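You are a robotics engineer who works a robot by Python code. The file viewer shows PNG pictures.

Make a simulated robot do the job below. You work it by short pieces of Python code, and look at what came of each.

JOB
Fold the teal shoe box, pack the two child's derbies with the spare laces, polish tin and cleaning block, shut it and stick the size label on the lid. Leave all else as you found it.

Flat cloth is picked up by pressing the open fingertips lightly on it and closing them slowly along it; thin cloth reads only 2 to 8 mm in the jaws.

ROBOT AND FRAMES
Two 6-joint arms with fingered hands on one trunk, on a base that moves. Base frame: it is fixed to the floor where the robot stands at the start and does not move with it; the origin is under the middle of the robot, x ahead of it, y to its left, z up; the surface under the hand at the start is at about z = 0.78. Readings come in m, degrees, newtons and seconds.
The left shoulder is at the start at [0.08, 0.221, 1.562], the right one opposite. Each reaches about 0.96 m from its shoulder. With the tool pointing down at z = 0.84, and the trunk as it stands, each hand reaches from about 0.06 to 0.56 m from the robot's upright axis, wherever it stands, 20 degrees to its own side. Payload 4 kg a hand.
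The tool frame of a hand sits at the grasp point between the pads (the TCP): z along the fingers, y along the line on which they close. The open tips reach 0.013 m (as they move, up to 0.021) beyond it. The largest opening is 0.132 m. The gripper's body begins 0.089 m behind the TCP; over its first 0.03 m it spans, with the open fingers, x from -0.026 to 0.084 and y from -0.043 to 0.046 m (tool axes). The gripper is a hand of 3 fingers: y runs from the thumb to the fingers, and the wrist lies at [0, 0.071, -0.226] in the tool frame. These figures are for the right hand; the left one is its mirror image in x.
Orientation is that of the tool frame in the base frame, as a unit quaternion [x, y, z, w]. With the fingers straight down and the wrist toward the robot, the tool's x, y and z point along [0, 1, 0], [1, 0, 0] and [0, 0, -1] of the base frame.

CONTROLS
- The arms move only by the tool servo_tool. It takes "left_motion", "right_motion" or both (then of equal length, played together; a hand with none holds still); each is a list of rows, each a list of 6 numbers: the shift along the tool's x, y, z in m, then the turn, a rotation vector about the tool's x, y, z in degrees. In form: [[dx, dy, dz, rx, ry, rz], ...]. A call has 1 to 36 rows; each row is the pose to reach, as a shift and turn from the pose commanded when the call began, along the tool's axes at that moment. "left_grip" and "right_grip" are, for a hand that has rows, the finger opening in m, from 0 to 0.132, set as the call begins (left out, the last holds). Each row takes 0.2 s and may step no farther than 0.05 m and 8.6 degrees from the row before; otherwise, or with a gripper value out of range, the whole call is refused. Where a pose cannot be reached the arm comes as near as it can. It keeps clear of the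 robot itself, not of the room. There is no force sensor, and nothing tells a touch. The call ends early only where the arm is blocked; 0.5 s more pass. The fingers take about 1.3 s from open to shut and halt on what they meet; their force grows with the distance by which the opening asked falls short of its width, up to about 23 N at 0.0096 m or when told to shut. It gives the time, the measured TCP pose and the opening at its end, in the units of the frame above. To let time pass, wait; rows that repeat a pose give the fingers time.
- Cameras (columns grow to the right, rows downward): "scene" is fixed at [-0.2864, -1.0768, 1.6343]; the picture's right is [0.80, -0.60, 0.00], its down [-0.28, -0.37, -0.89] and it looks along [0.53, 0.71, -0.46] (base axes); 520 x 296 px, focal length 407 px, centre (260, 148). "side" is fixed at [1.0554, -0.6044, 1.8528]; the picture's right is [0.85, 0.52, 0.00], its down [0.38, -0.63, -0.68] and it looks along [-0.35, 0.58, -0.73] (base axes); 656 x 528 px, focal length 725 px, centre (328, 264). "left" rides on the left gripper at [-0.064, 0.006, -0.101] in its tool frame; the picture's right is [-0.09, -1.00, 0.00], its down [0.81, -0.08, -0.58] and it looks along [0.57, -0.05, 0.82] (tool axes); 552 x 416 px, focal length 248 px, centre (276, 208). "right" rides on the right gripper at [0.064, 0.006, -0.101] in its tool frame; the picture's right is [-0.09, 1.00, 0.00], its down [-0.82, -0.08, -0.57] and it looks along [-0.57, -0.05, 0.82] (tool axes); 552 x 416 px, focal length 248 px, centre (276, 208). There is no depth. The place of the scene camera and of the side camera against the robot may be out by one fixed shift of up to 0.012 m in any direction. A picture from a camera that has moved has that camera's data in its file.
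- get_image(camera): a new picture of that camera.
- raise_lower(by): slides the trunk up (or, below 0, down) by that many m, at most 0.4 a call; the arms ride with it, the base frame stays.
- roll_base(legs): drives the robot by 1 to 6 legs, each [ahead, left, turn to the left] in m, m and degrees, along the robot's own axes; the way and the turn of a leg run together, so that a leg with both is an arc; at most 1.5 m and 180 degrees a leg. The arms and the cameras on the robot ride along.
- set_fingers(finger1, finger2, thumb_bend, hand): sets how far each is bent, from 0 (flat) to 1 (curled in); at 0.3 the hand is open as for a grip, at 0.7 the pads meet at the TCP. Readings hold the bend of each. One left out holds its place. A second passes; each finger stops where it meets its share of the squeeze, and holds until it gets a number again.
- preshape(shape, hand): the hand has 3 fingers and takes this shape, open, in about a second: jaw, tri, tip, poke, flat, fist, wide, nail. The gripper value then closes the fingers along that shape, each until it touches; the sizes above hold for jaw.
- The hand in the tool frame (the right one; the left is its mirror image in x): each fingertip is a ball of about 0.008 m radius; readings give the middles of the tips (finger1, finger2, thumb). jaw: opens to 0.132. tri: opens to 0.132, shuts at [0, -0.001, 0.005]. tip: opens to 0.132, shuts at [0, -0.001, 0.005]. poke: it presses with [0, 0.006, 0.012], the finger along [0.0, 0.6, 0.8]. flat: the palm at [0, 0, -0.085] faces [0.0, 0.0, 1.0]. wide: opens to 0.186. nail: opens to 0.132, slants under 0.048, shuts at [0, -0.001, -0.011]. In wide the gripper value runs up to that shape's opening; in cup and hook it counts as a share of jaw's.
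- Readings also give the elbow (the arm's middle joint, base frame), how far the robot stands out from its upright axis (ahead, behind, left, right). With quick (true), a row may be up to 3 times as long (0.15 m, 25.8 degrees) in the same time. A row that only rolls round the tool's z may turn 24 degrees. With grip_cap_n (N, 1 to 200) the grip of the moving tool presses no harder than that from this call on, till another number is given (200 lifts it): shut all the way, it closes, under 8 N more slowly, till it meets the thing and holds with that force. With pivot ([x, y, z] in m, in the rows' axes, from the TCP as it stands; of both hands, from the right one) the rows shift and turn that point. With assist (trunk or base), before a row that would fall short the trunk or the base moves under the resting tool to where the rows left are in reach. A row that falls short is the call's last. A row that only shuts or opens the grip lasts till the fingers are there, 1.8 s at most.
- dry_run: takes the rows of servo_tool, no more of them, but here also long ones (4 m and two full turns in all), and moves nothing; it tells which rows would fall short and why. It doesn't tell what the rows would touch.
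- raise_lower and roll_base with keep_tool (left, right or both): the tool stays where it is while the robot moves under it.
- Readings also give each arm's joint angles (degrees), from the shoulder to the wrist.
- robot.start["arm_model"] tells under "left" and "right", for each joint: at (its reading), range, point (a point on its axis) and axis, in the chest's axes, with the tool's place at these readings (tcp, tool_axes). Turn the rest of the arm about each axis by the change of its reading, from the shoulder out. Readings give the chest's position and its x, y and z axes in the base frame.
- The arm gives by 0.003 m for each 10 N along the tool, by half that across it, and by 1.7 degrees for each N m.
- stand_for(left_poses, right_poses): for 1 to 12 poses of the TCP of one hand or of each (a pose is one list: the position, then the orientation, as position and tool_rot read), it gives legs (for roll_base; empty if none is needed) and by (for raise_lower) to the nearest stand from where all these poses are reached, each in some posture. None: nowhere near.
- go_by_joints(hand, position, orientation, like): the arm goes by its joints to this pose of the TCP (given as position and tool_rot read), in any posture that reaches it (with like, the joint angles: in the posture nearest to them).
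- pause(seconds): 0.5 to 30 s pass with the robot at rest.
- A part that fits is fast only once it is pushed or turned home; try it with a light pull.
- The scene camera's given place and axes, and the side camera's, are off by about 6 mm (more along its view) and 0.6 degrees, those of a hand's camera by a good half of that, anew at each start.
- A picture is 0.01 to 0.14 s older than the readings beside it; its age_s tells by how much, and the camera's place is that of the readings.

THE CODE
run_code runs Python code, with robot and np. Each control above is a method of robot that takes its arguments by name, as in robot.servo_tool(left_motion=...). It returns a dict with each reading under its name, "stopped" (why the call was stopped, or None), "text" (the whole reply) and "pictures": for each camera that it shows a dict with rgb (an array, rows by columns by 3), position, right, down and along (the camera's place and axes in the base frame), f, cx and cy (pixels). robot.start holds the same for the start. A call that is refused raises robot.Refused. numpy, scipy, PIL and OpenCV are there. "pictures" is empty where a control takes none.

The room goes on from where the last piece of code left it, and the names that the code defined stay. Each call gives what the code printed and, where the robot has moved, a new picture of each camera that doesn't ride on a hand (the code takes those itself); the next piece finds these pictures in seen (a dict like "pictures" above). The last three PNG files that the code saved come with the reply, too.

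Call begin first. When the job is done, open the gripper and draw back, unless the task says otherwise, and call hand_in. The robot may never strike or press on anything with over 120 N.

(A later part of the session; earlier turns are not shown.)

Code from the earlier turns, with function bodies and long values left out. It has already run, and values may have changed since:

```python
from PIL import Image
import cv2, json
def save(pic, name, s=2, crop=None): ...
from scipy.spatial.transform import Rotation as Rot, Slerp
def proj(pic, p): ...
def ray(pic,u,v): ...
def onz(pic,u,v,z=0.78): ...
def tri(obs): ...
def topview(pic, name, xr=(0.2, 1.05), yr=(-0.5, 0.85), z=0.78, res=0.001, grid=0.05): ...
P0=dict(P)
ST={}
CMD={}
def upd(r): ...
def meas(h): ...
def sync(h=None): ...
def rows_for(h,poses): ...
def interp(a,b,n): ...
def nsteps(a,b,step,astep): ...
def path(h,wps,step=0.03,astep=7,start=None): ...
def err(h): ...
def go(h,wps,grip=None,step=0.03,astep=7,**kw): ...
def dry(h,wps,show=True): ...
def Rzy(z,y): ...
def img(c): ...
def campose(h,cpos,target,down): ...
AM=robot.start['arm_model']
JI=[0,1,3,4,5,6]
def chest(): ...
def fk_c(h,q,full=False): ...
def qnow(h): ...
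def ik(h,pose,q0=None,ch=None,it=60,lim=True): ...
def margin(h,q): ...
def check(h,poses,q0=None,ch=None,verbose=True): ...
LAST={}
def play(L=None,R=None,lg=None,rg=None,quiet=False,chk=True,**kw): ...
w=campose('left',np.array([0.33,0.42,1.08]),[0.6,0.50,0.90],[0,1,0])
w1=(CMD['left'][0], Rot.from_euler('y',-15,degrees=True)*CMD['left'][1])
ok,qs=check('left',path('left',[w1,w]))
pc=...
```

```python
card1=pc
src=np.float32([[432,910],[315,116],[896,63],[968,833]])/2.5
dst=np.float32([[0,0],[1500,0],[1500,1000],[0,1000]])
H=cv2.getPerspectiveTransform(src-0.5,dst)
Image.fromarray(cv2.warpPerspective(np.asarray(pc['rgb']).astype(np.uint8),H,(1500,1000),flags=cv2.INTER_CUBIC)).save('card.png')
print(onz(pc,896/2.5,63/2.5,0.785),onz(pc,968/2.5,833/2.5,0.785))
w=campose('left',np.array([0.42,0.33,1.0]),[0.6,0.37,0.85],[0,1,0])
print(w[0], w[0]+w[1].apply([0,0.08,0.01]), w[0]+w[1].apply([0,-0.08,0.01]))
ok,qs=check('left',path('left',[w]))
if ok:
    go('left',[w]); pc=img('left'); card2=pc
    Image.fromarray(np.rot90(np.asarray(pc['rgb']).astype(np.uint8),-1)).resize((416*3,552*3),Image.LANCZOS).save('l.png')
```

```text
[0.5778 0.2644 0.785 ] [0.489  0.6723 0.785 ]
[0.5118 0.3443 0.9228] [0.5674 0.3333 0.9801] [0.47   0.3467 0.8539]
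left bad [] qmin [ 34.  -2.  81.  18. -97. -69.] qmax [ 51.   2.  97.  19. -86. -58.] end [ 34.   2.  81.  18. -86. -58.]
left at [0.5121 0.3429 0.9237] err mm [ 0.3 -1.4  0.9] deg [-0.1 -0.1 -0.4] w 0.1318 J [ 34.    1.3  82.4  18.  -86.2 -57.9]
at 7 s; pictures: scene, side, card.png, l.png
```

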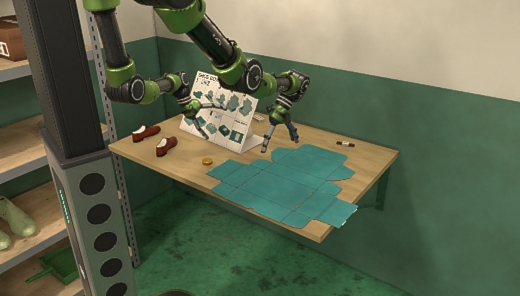

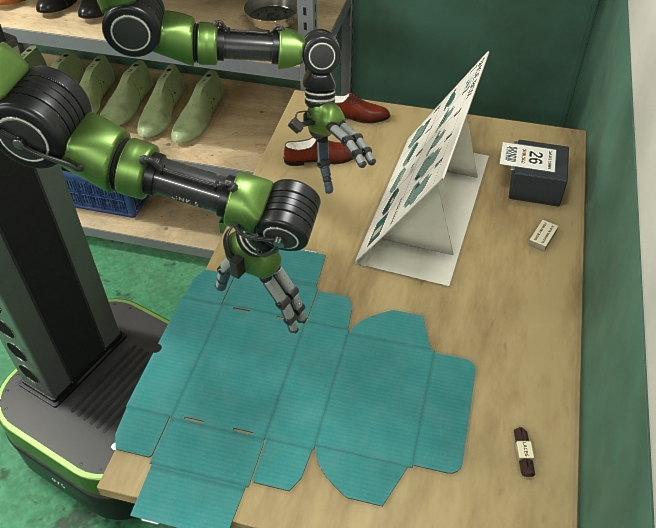

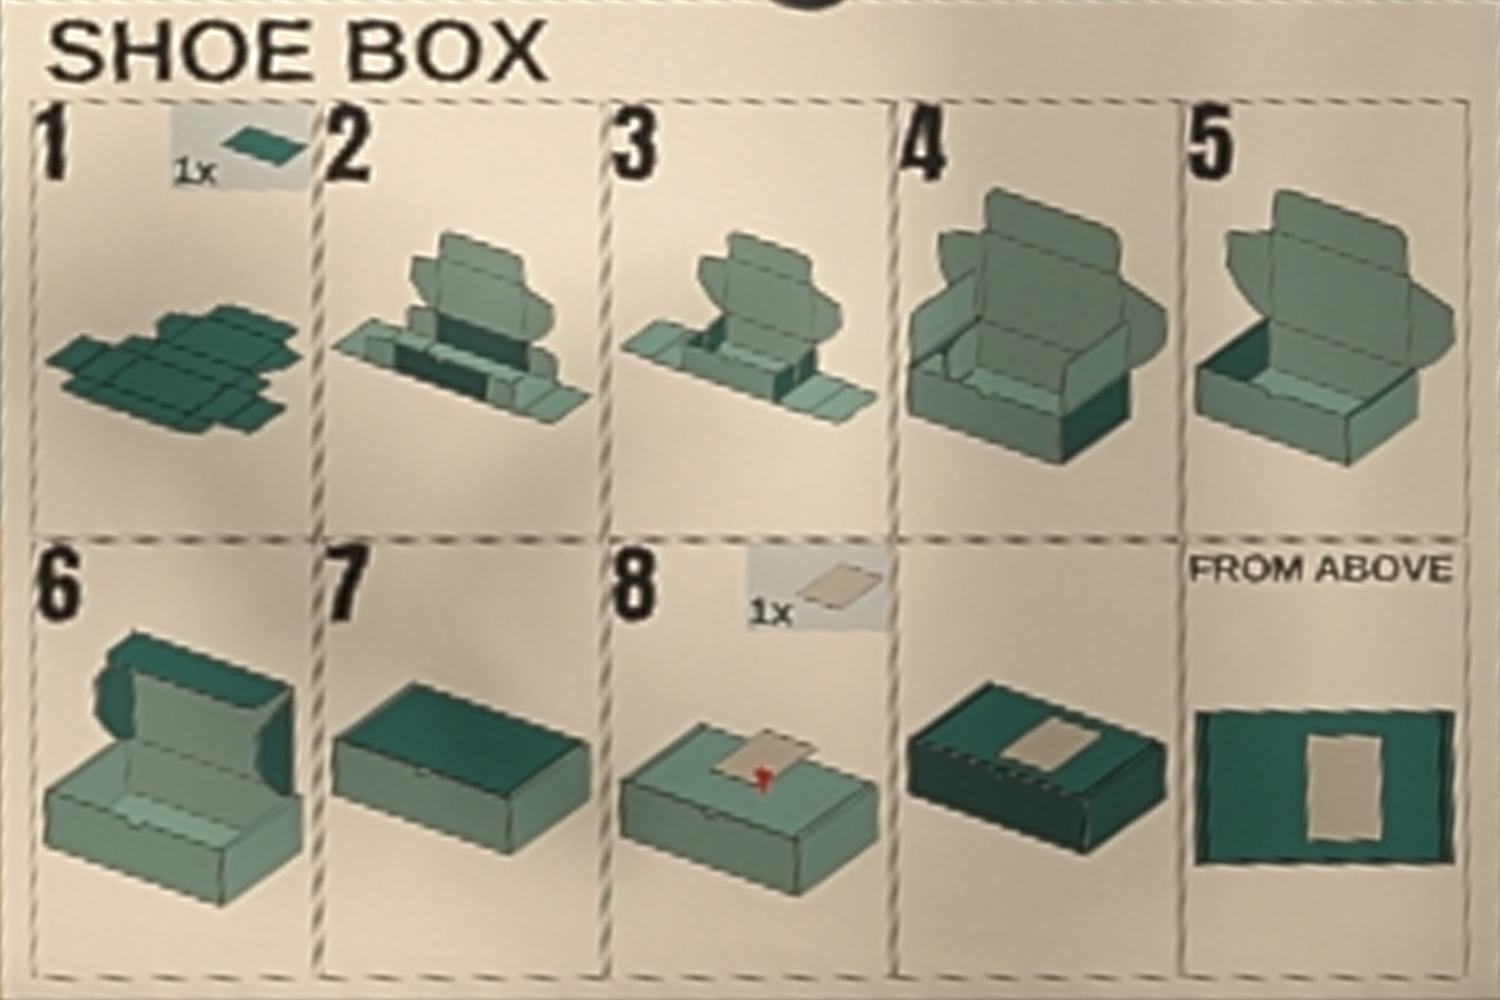

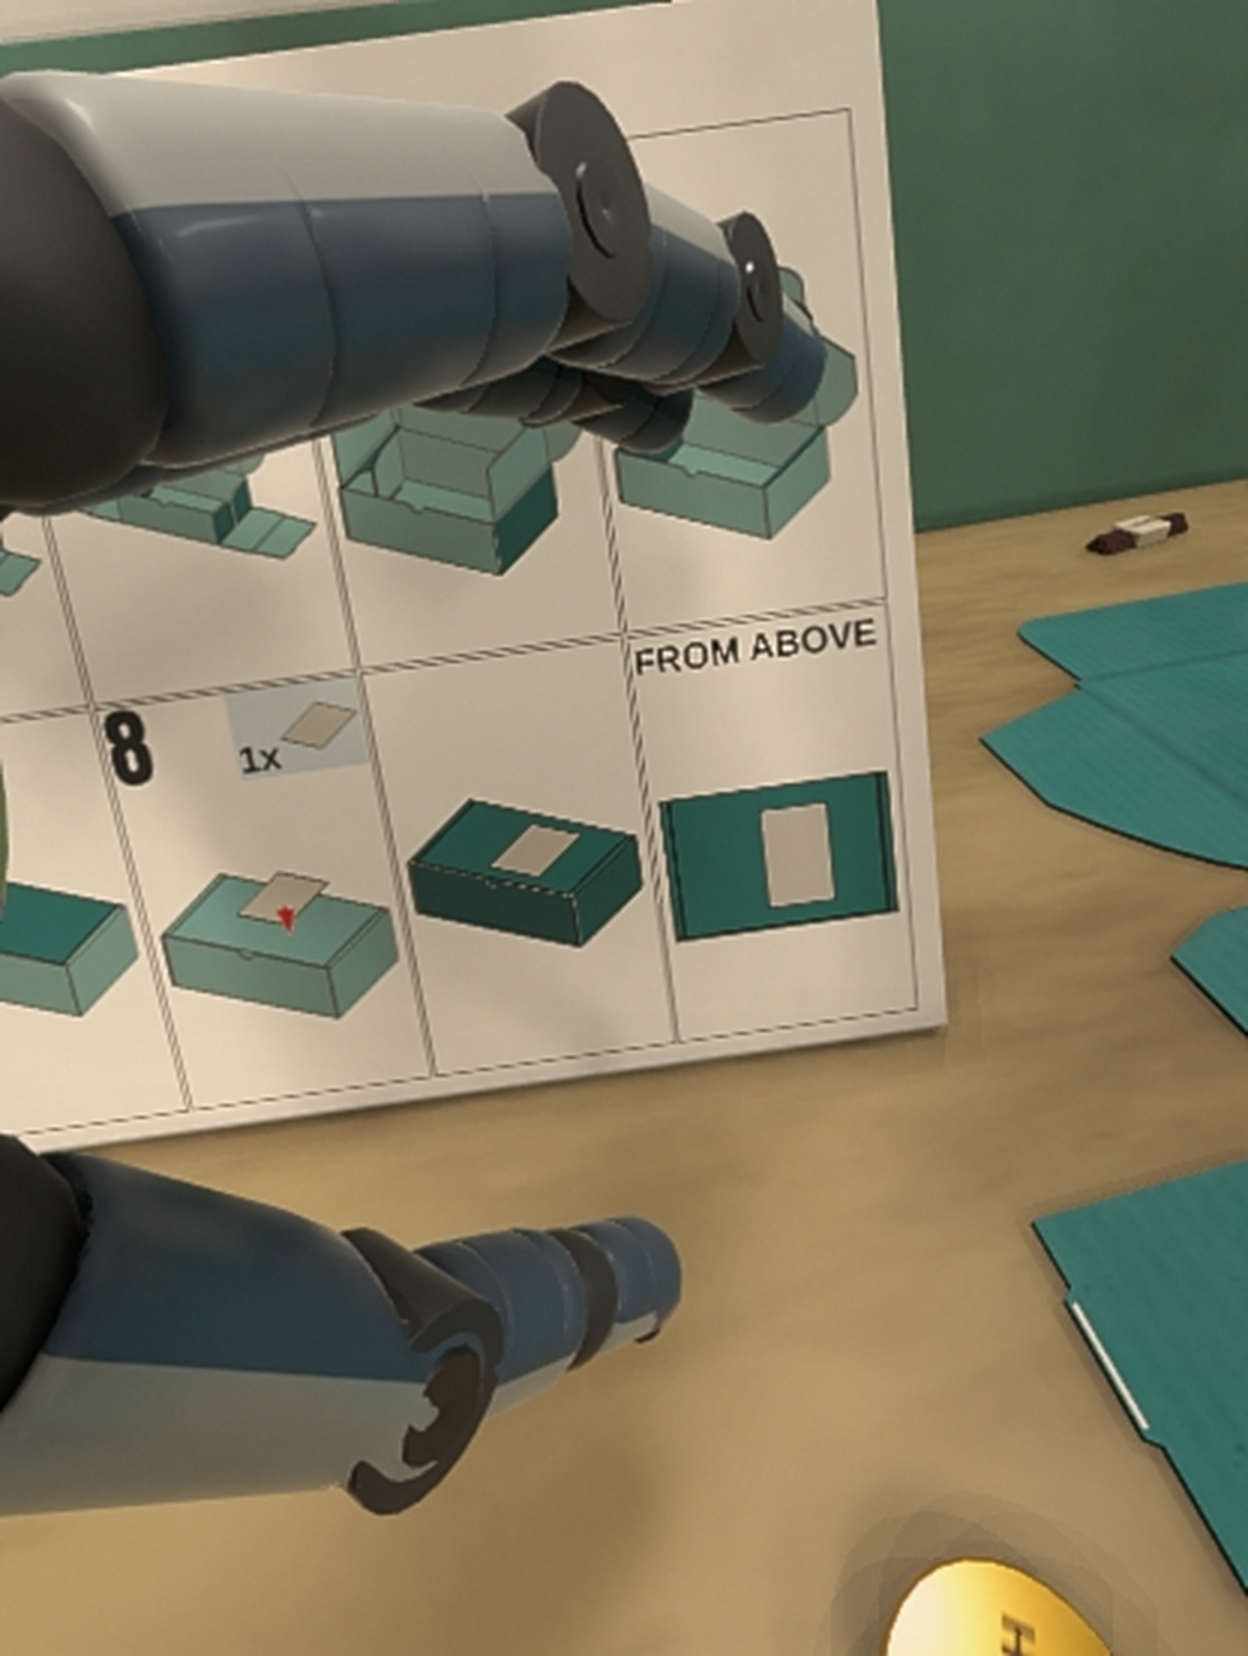

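```python
wr=(np.array([0.50,-0.42,1.05]),Rzy([0.5,-0.1,-0.85],[1,0,0]))
w1=(CMD['right'][0],Rzy([0.3,0,-0.9],[1,0,0]))
print(check('right',path('right',[w1,wr]))[0])
wl0=(np.array([0.45,0.25,1.08]),CMD['left'][1])
wl=campose('left',np.array([0.42,0.0,1.18]),[0.60,-0.02,0.78],[0,1,0])
print(wl[0],check('left',path('left',[wl0,wl]))[0])
go('right',[w1,wr]); go('left',[wl0,wl])
S=[img('left')]; save(S[0],'l.png',2.5)
```

```text
right bad [5, 6, 7, 8, 9, 10, 11, 12, 13, 14, 15, 16] qmin [ -22.    4.   50.  -11. -115.  -29.] qmax [  25.   32.  106.   12. -109.   23.] end [  25.    5.  106.  -11. -115.  -29.]
False
left bad [10, 11, 12, 13, 14, 15] qmin [ -14.  -14.   88.   18. -115.  -56.] qmax [ 33.   3. 123.  34. -89.   3.] end [ -14.    3.  106.   34. -115.    3.]
[ 0.4689 -0.0115  1.0701] False
right bad [5, 6, 7, 8, 9, 10, 11, 12, 13, 14, 15, 16] qmin [ -22.    4.   50.  -11. -115.  -29.] qmax [  25.   32.  106.   12. -109.   23.] end [  25.    5.  106.  -11. -115.  -29.]
Traceback (most recent call last):
  File "code8", line 8, in <module>
    go('right',[w1,wr]); go('left',[wl0,wl])
    ~~^^^^^^^^^^^^^^^^^
  File "code3", line 53, in go
    return play(L=pt,lg=grip,**kw) if h=='left' else play(R=pt,rg=grip,**kw)
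                                                     ~~~~^^^^^^^^^^^^^^^^^^^
  File "code5", line 49, in play
    if not ok: check(k,T[k]); raise RuntimeError('path not reachable '+k)
                              ^^^^^^^^^^^^^^^^^^^^^^^^^^^^^^^^^^^^^^^^^^^
RuntimeError: path not reachable right
at 7 s; pictures: none, as the robot has not moved
```

```python
def fk(h,q,ch=None):
    cp,cR=ch or chest(); p,Rm=fk_c(h,q); return cR@p+cp, Rot.from_matrix(cR@Rm)
def joints_w(h,q,ch=None):
    cp,cR=ch or chest(); p,Rm,pts,axs=fk_c(h,q,True); return pts@cR.T+cp
SEEDS=[np.array([a,20,70,b,c,d],float) for a in (0,) for b in (-90,0,90) for c in (-70,70) for d in (-120,0,120)]
def ik_all(h,pose,ch=None):
    out=[]
    for s in [qnow(h)]+SEEDS:
        q,e=ik(h,pose,s,ch)
        if e<1e-3 and not any(np.abs(q-o).max()<3 for o in out): out.append(q)
    return out
def jpath(h,q1,target=None,q0=None,step=0.035,astep=7):
    q0=ik(h,CMD[h])[0] if q0 is None else q0
    ts=np.linspace(0,1,201); F=[fk(h,q0+(q1-q0)*t) for t in ts]
    out=[]; last=F[0]
    for i in range(1,len(F)):
        if i==len(F)-1 or np.linalg.norm(F[i+1][0]-last[0])>step or np.degrees((last[1].inv()*F[i+1][1]).magnitude())>astep:
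            out.append(F[i]); last=F[i]
    if target is not None: out.append(target)
    return out
def bestcam(h,cpos,target,pref=None):
    best=[]
    al=np.asarray(target,float)-cpos; al/=np.linalg.norm(al)
    e1=np.cross(al,[0.3,0.9,0.1]); e1/=np.linalg.norm(e1); e2=np.cross(al,e1)
    for a in np.radians(np.arange(0,360,15)):
        dn=np.cos(a)*e1+np.sin(a)*e2
        w=campose(h,np.asarray(cpos,float),target,dn); q,e=ik(h,w)
        if e<1e-3 and margin(h,q)>6:
            c=np.abs(q-qnow(h)).max() if pref is None else -100*dn@np.asarray(pref,float)
            best.append((c,w,q,dn))
    best.sort(key=lambda b:b[0]); return best
def span(pt):
    a=np.array([p for p,R in pt]); return a.min(0),a.max(0),len(pt)
wr=(np.array([0.50,-0.45,1.05]),Rzy([0.8,-0.2,-0.55],[0.5,0,1]))
qr,e=ik('right',wr); print(qr,e); pr=jpath('right',qr,wr); print(span(pr))
b=bestcam('left',[0.45,0.0,1.15],[0.60,-0.02,0.78])
for c,w,q,dn in b[:6]: print(c,w[0],q.round(),dn)
```

```text
[ 33.4694  -7.0046 111.4415   1.5446 -87.5588 -23.5213] 3.815977346830515e-06
(array([ 0.5   , -0.45  ,  0.9344]), array([ 0.617 , -0.0578,  1.05  ]), 16)
65.36058424646498 [ 0.4957 -0.0121  1.0388] [ -12.    3.   99.   38. -109.    7.] [-0.1532  0.9815 -0.1152]
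75.32589957698927 [ 0.4971 -0.0117  1.0394] [-12.  -2. 103.  43. -98.  17.] [-0.3846  0.9001 -0.2046]
77.9342404327225 [ 0.4921 -0.0011  1.0368] [ -44.   20.   78.  -57. -102. -114.] [ 0.5897 -0.7575  0.28  ]
80.81269225386055 [ 0.4934 -0.0003  1.0373] [ -47.   16.   81.  -61.  -93. -123.] [ 0.3846 -0.9001  0.2046]
83.1095369244634 [0.4948 0.     1.0378] [ -49.   11.   85.  -64.  -84. -131.] [ 0.1532 -0.9815  0.1152]
84.82619006763463 [ 0.4985 -0.011   1.0399] [-14.  -7. 105.  47. -84.  27.] [-0.5897  0.7575 -0.28  ]
at 7 s; pictures: none, as the robot has not moved
```

```python
play(R=pr)
go('left',[(np.array([0.46,0.30,1.03]),None)])
def look(h,cpos,target,pref=None,zmin=0.9):
    b=bestcam(h,cpos,target,pref)
    c,w,q,dn=b[0]; pt=jpath(h,q,w); lo,hi,n=span(pt)
    assert lo[2]>zmin,(lo,hi)
    play(**{'L' if h=='left' else 'R':pt})
    robot.pause(seconds=0.5)
    return img(h)
S=[]
S.append(look('left',[0.45,0.0,1.15],[0.60,-0.02,0.78])); save(S[-1],'l1.png',2.5)
S.append(look('left',[0.62,0.05,1.12],[0.74,0.03,0.78])); save(S[-1],'l2.png',2.5)
S.append(look('left',[0.52,-0.12,1.08],[0.58,-0.20,0.78])); save(S[-1],'l3.png',2.5)
```

```text
right at [ 0.4994 -0.4531  1.049 ] err mm [-0.6 -3.1 -1. ] deg [ 0.1 -0.1  0.1] w 0.1315 J [ 34.4  -6.9 111.3   2.1 -87.5 -24.4]
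left at [0.4566 0.299  1.032 ] err mm [-3.4 -1.   2. ] deg [ 0.  -0.2 -0.3] w 0.1318 J [  33.1  -10.5  112.2   18.5 -103.2  -51.3]
left at [ 0.4931 -0.0145  1.0397] err mm [-2.6 -2.4  0.9] deg [ 0.  -0.   0.2] w 0.1318 J [ -13.     2.5  100.    38.1 -108.5    8.1]
left at [0.6613 0.038  1.0114] err mm [-2.  -0.4  3.5] deg [ 0.1 -0.2 -0.1] w 0.1318 J [ -3.6  18.3  70.5  48.7 -87.   14.5]
left at [ 0.5426 -0.1577  0.9678] err mm [-2.  -1.6  0.4] deg [ 0.3  0.  -0.3] w 0.1318 J [-23.5  18.7  60.2  57.  -82.9  10.5]
at 22 s; pictures: scene, side, l1.png, l2.png, l3.png
```

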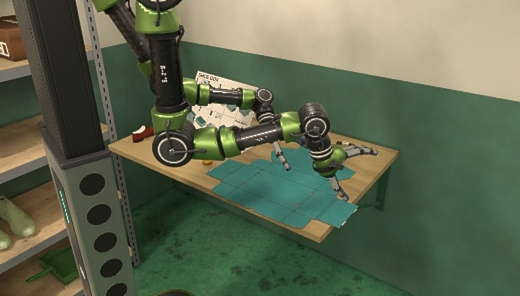

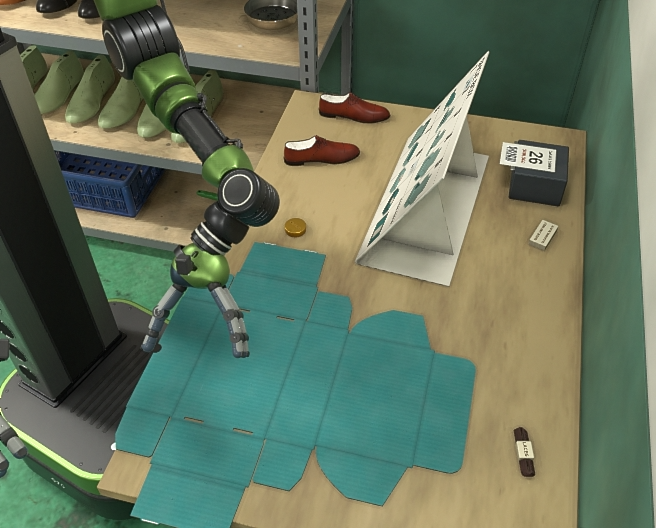

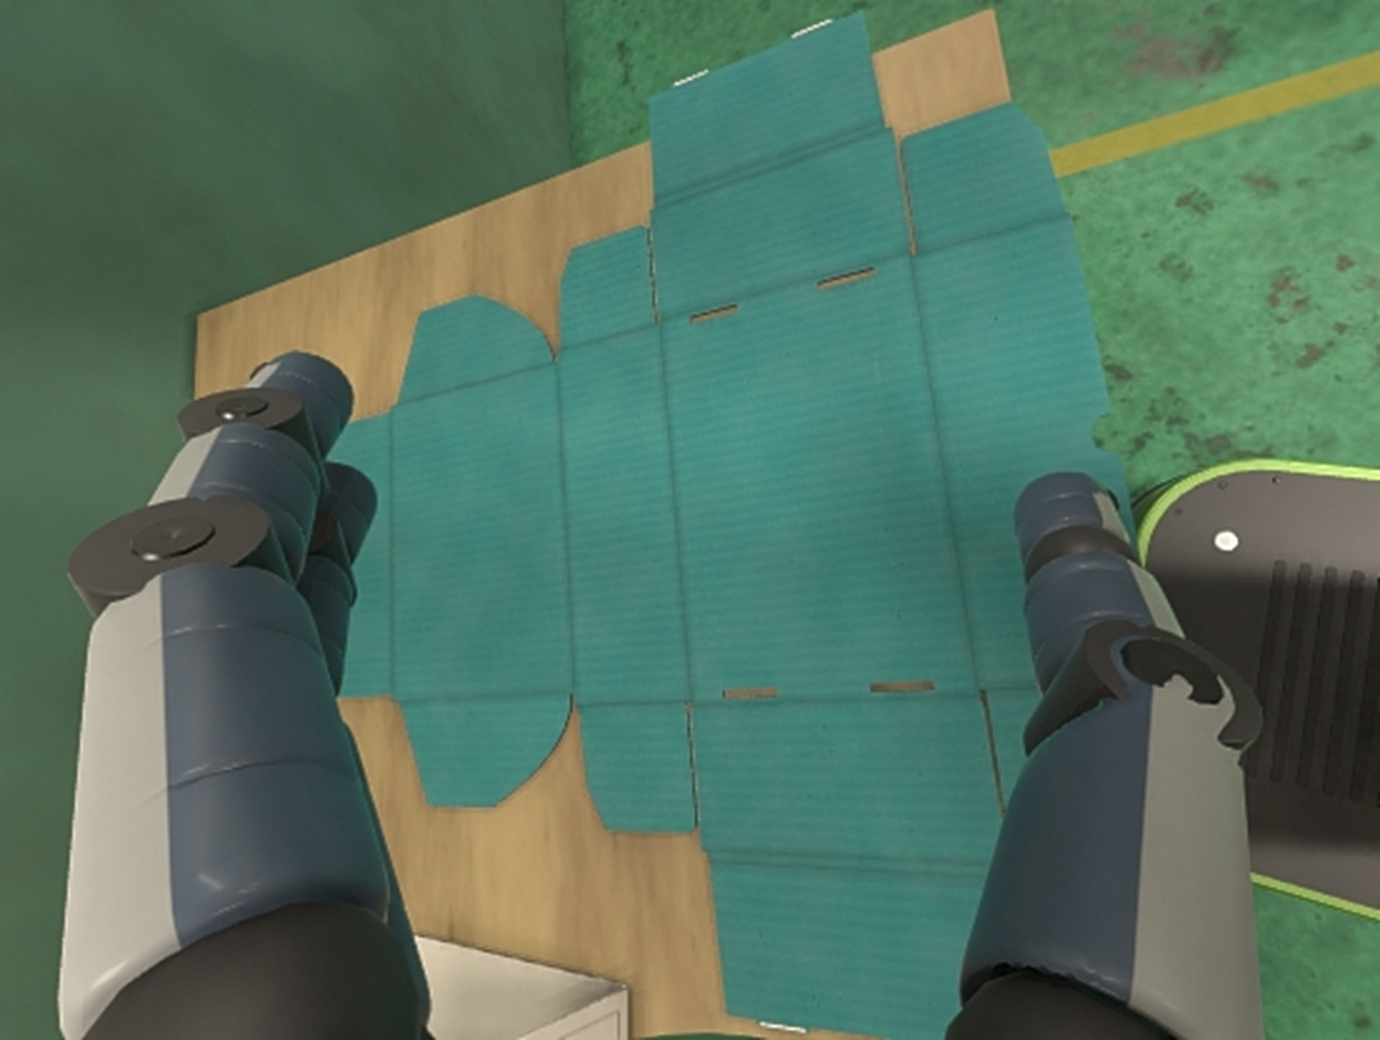

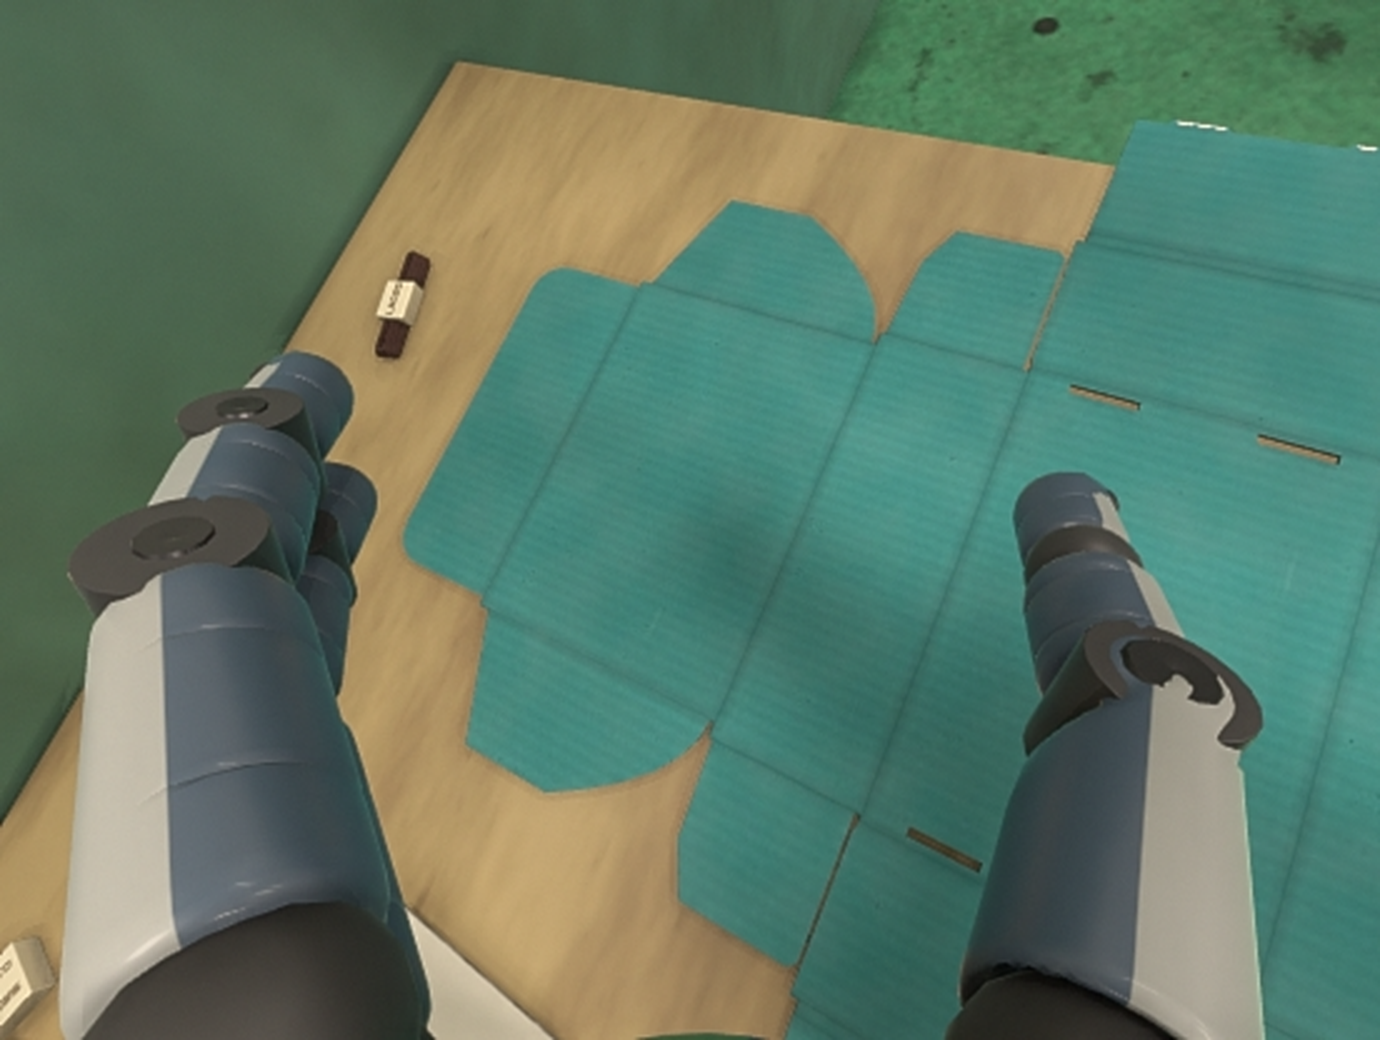

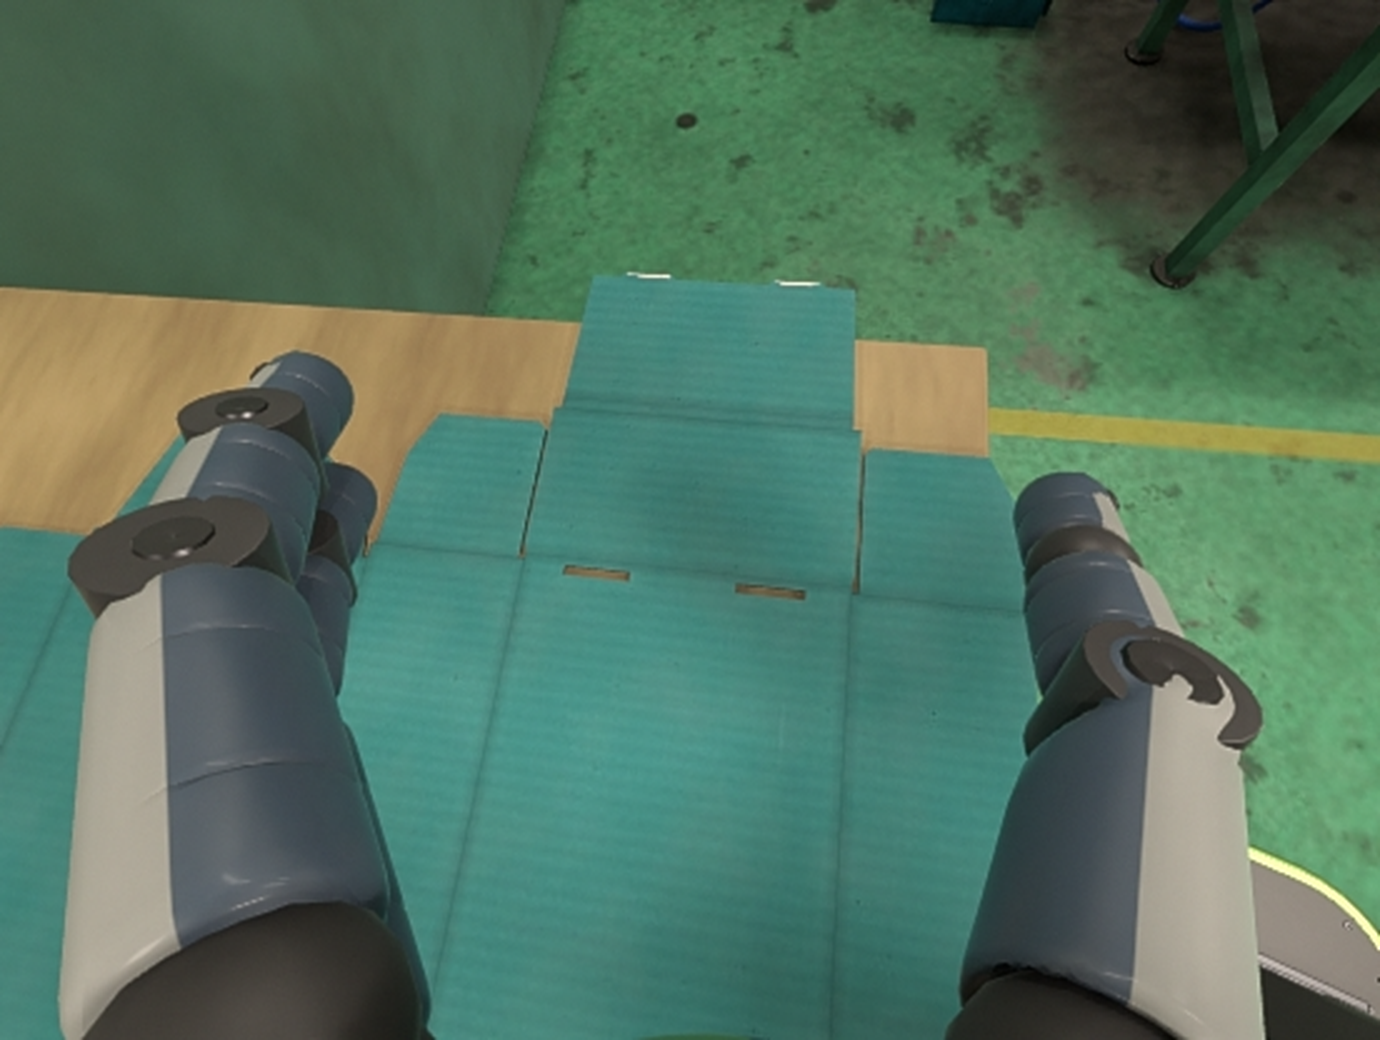

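```python
S.append(look('left',[0.42,0.16,1.06],[0.53,0.03,0.78],pref=[0.5,-0.8,0])); save(S[-1],'l1.png',2)
S.append(look('left',[0.42,0.25,1.15],[0.55,0.12,0.78],pref=[0,1,0])); save(S[-1],'l2.png',2)
go('left',[(CMD['left'][0]+[0,0.12,0],None)])
SR=[]
SR.append(look('right',[0.47,-0.10,1.12],[0.60,-0.06,0.78],pref=[0,-1,0])); 
SR.append(look('right',[0.62,-0.15,1.10],[0.66,-0.10,0.78],pref=[0,-1,0])); 
SR.append(look('right',[0.45,-0.25,1.08],[0.56,-0.12,0.78],pref=[1,0.3,0]));
def mosaic(ims,name,cols=2):
    w=max(i.width for i in ims); h=max(i.height for i in ims); rows=(len(ims)+cols-1)//cols
    M=Image.new('RGB',(w*cols,h*rows))
    for k,i in enumerate(ims): M.paste(i,((k%cols)*w,(k//cols)*h))
    M.save(name)
def pim(pic,s=1,crop=None):
    im=Image.fromarray(np.asarray(pic['rgb']).astype(np.uint8))
    if crop: im=im.crop(crop)
    return im.resize((int(im.width*s),int(im.height*s)),Image.LANCZOS)
mosaic([pim(p,1.5) for p in SR],'r.png')
```

```text
left at [0.4535 0.1157 0.9541] err mm [-4.5 -1.1  0.3] deg [ 0.1 -0.  -0.3] w 0.1318 J [ -27.1   -4.8   99.8  -38.3  -75.2 -120.9]
left at [0.4608 0.2087 1.0478] err mm [-2.1 -0.9  3.2] deg [ 0.1 -0.1 -0.3] w 0.1318 J [  31.8  -14.1  104.4 -109.4  104.9 -161.2]
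left bad [2, 3] qmin [  36.  -11.   92. -112.  109. -167.] qmax [  48.   -1.  101. -110.  115. -163.] end [  48.   -1.   92. -112.  115. -167.]
Traceback (most recent call last):
  File "code11", line 4, in <module>
    go('left',[(CMD['left'][0]+[0,0.12,0],None)])
    ~~^^^^^^^^^^^^^^^^^^^^^^^^^^^^^^^^^^^^^^^^^^^
  File "code3", line 53, in go
    return play(L=pt,lg=grip,**kw) if h=='left' else play(R=pt,rg=grip,**kw)
           ~~~~^^^^^^^^^^^^^^^^^^^
  File "code5", line 49, in play
    if not ok: check(k,T[k]); raise RuntimeError('path not reachable '+k)
                              ^^^^^^^^^^^^^^^^^^^^^^^^^^^^^^^^^^^^^^^^^^^
RuntimeError: path not reachable left
at 35 s; pictures: scene, side, l1.png, l2.png
```

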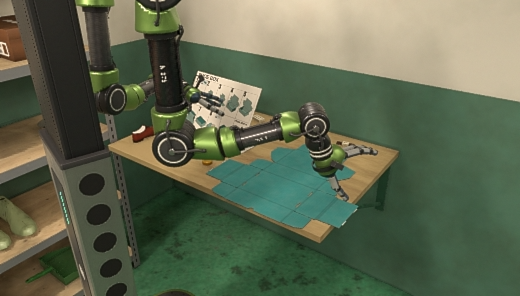

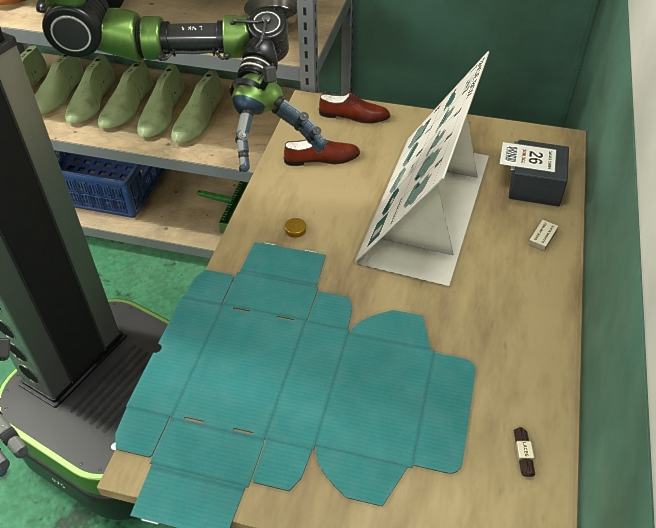

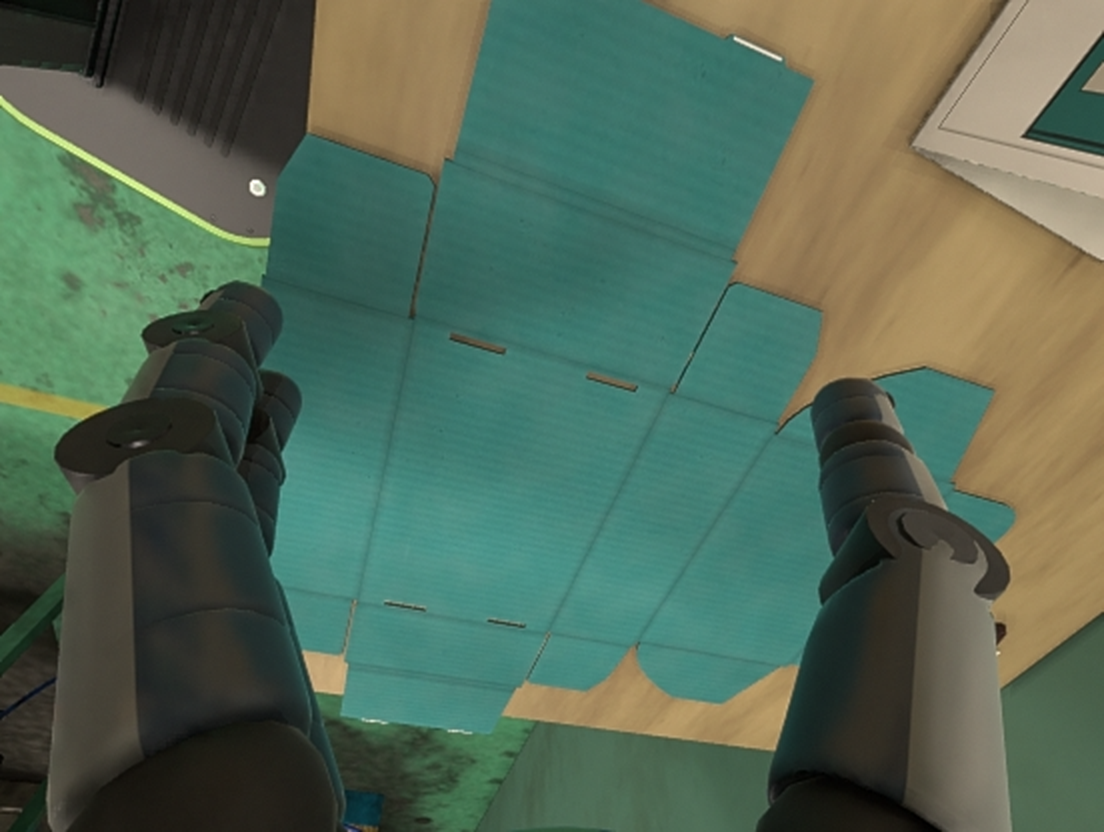

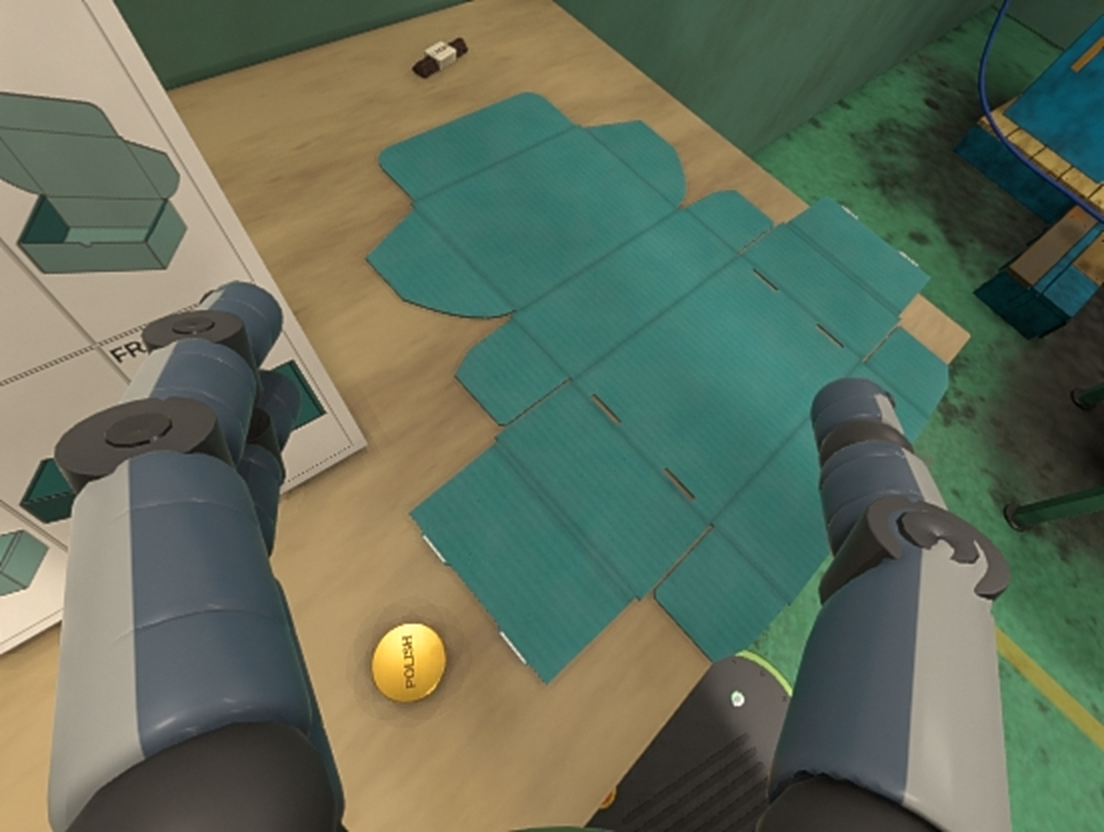

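```python
def mosaic(ims,name,cols=2):
    w=max(i.width for i in ims); h=max(i.height for i in ims); rows=(len(ims)+cols-1)//cols
    M=Image.new('RGB',(w*cols,h*rows))
    for k,i in enumerate(ims): M.paste(i,((k%cols)*w,(k//cols)*h))
    M.save(name)
def pim(pic,s=1,crop=None):
    im=Image.fromarray(np.asarray(pic['rgb']).astype(np.uint8))
    if crop: im=im.crop(crop)
    return im.resize((int(im.width*s),int(im.height*s)),Image.LANCZOS)
FIX={'side':img('side'),'scene':P0['scene']}
SR=[]
SR.append(look('right',[0.47,-0.10,1.10],[0.60,-0.06,0.78],pref=[0,-1,0])); 
SR.append(look('right',[0.62,-0.15,1.10],[0.66,-0.10,0.78],pref=[0,-1,0])); 
SR.append(look('right',[0.45,-0.28,1.08],[0.56,-0.15,0.78],pref=[0.7,0.7,0]));
mosaic([pim(p,1.5) for p in SR],'r.png'); save(FIX['side'],'s.png',3,crop=(90,220,500,528))
```

```text
right at [ 0.5167 -0.0838  0.9902] err mm [-0.5 -1.4 -0.5] deg [ 0.  -0.3  0.1] w 0.1315 J [   3.5    1.9   89.5   41.8 -105.6   -6.5]
right at [ 0.6368 -0.1289  0.984 ] err mm [-0.4 -1.1  1. ] deg [ 0.1  0.1 -0.1] w 0.1315 J [   7.9   34.2   41.5   40.5 -108.7  -10.9]
right at [ 0.4838 -0.2389  0.9723] err mm [-0.9 -2.5 -1. ] deg [ 0.2 -0.2  0.1] w 0.1315 J [  -5.1   -1.1  100.2  -28.9  -76.6 -135. ]
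at 46 s; pictures: scene, side, r.png, s.png
```

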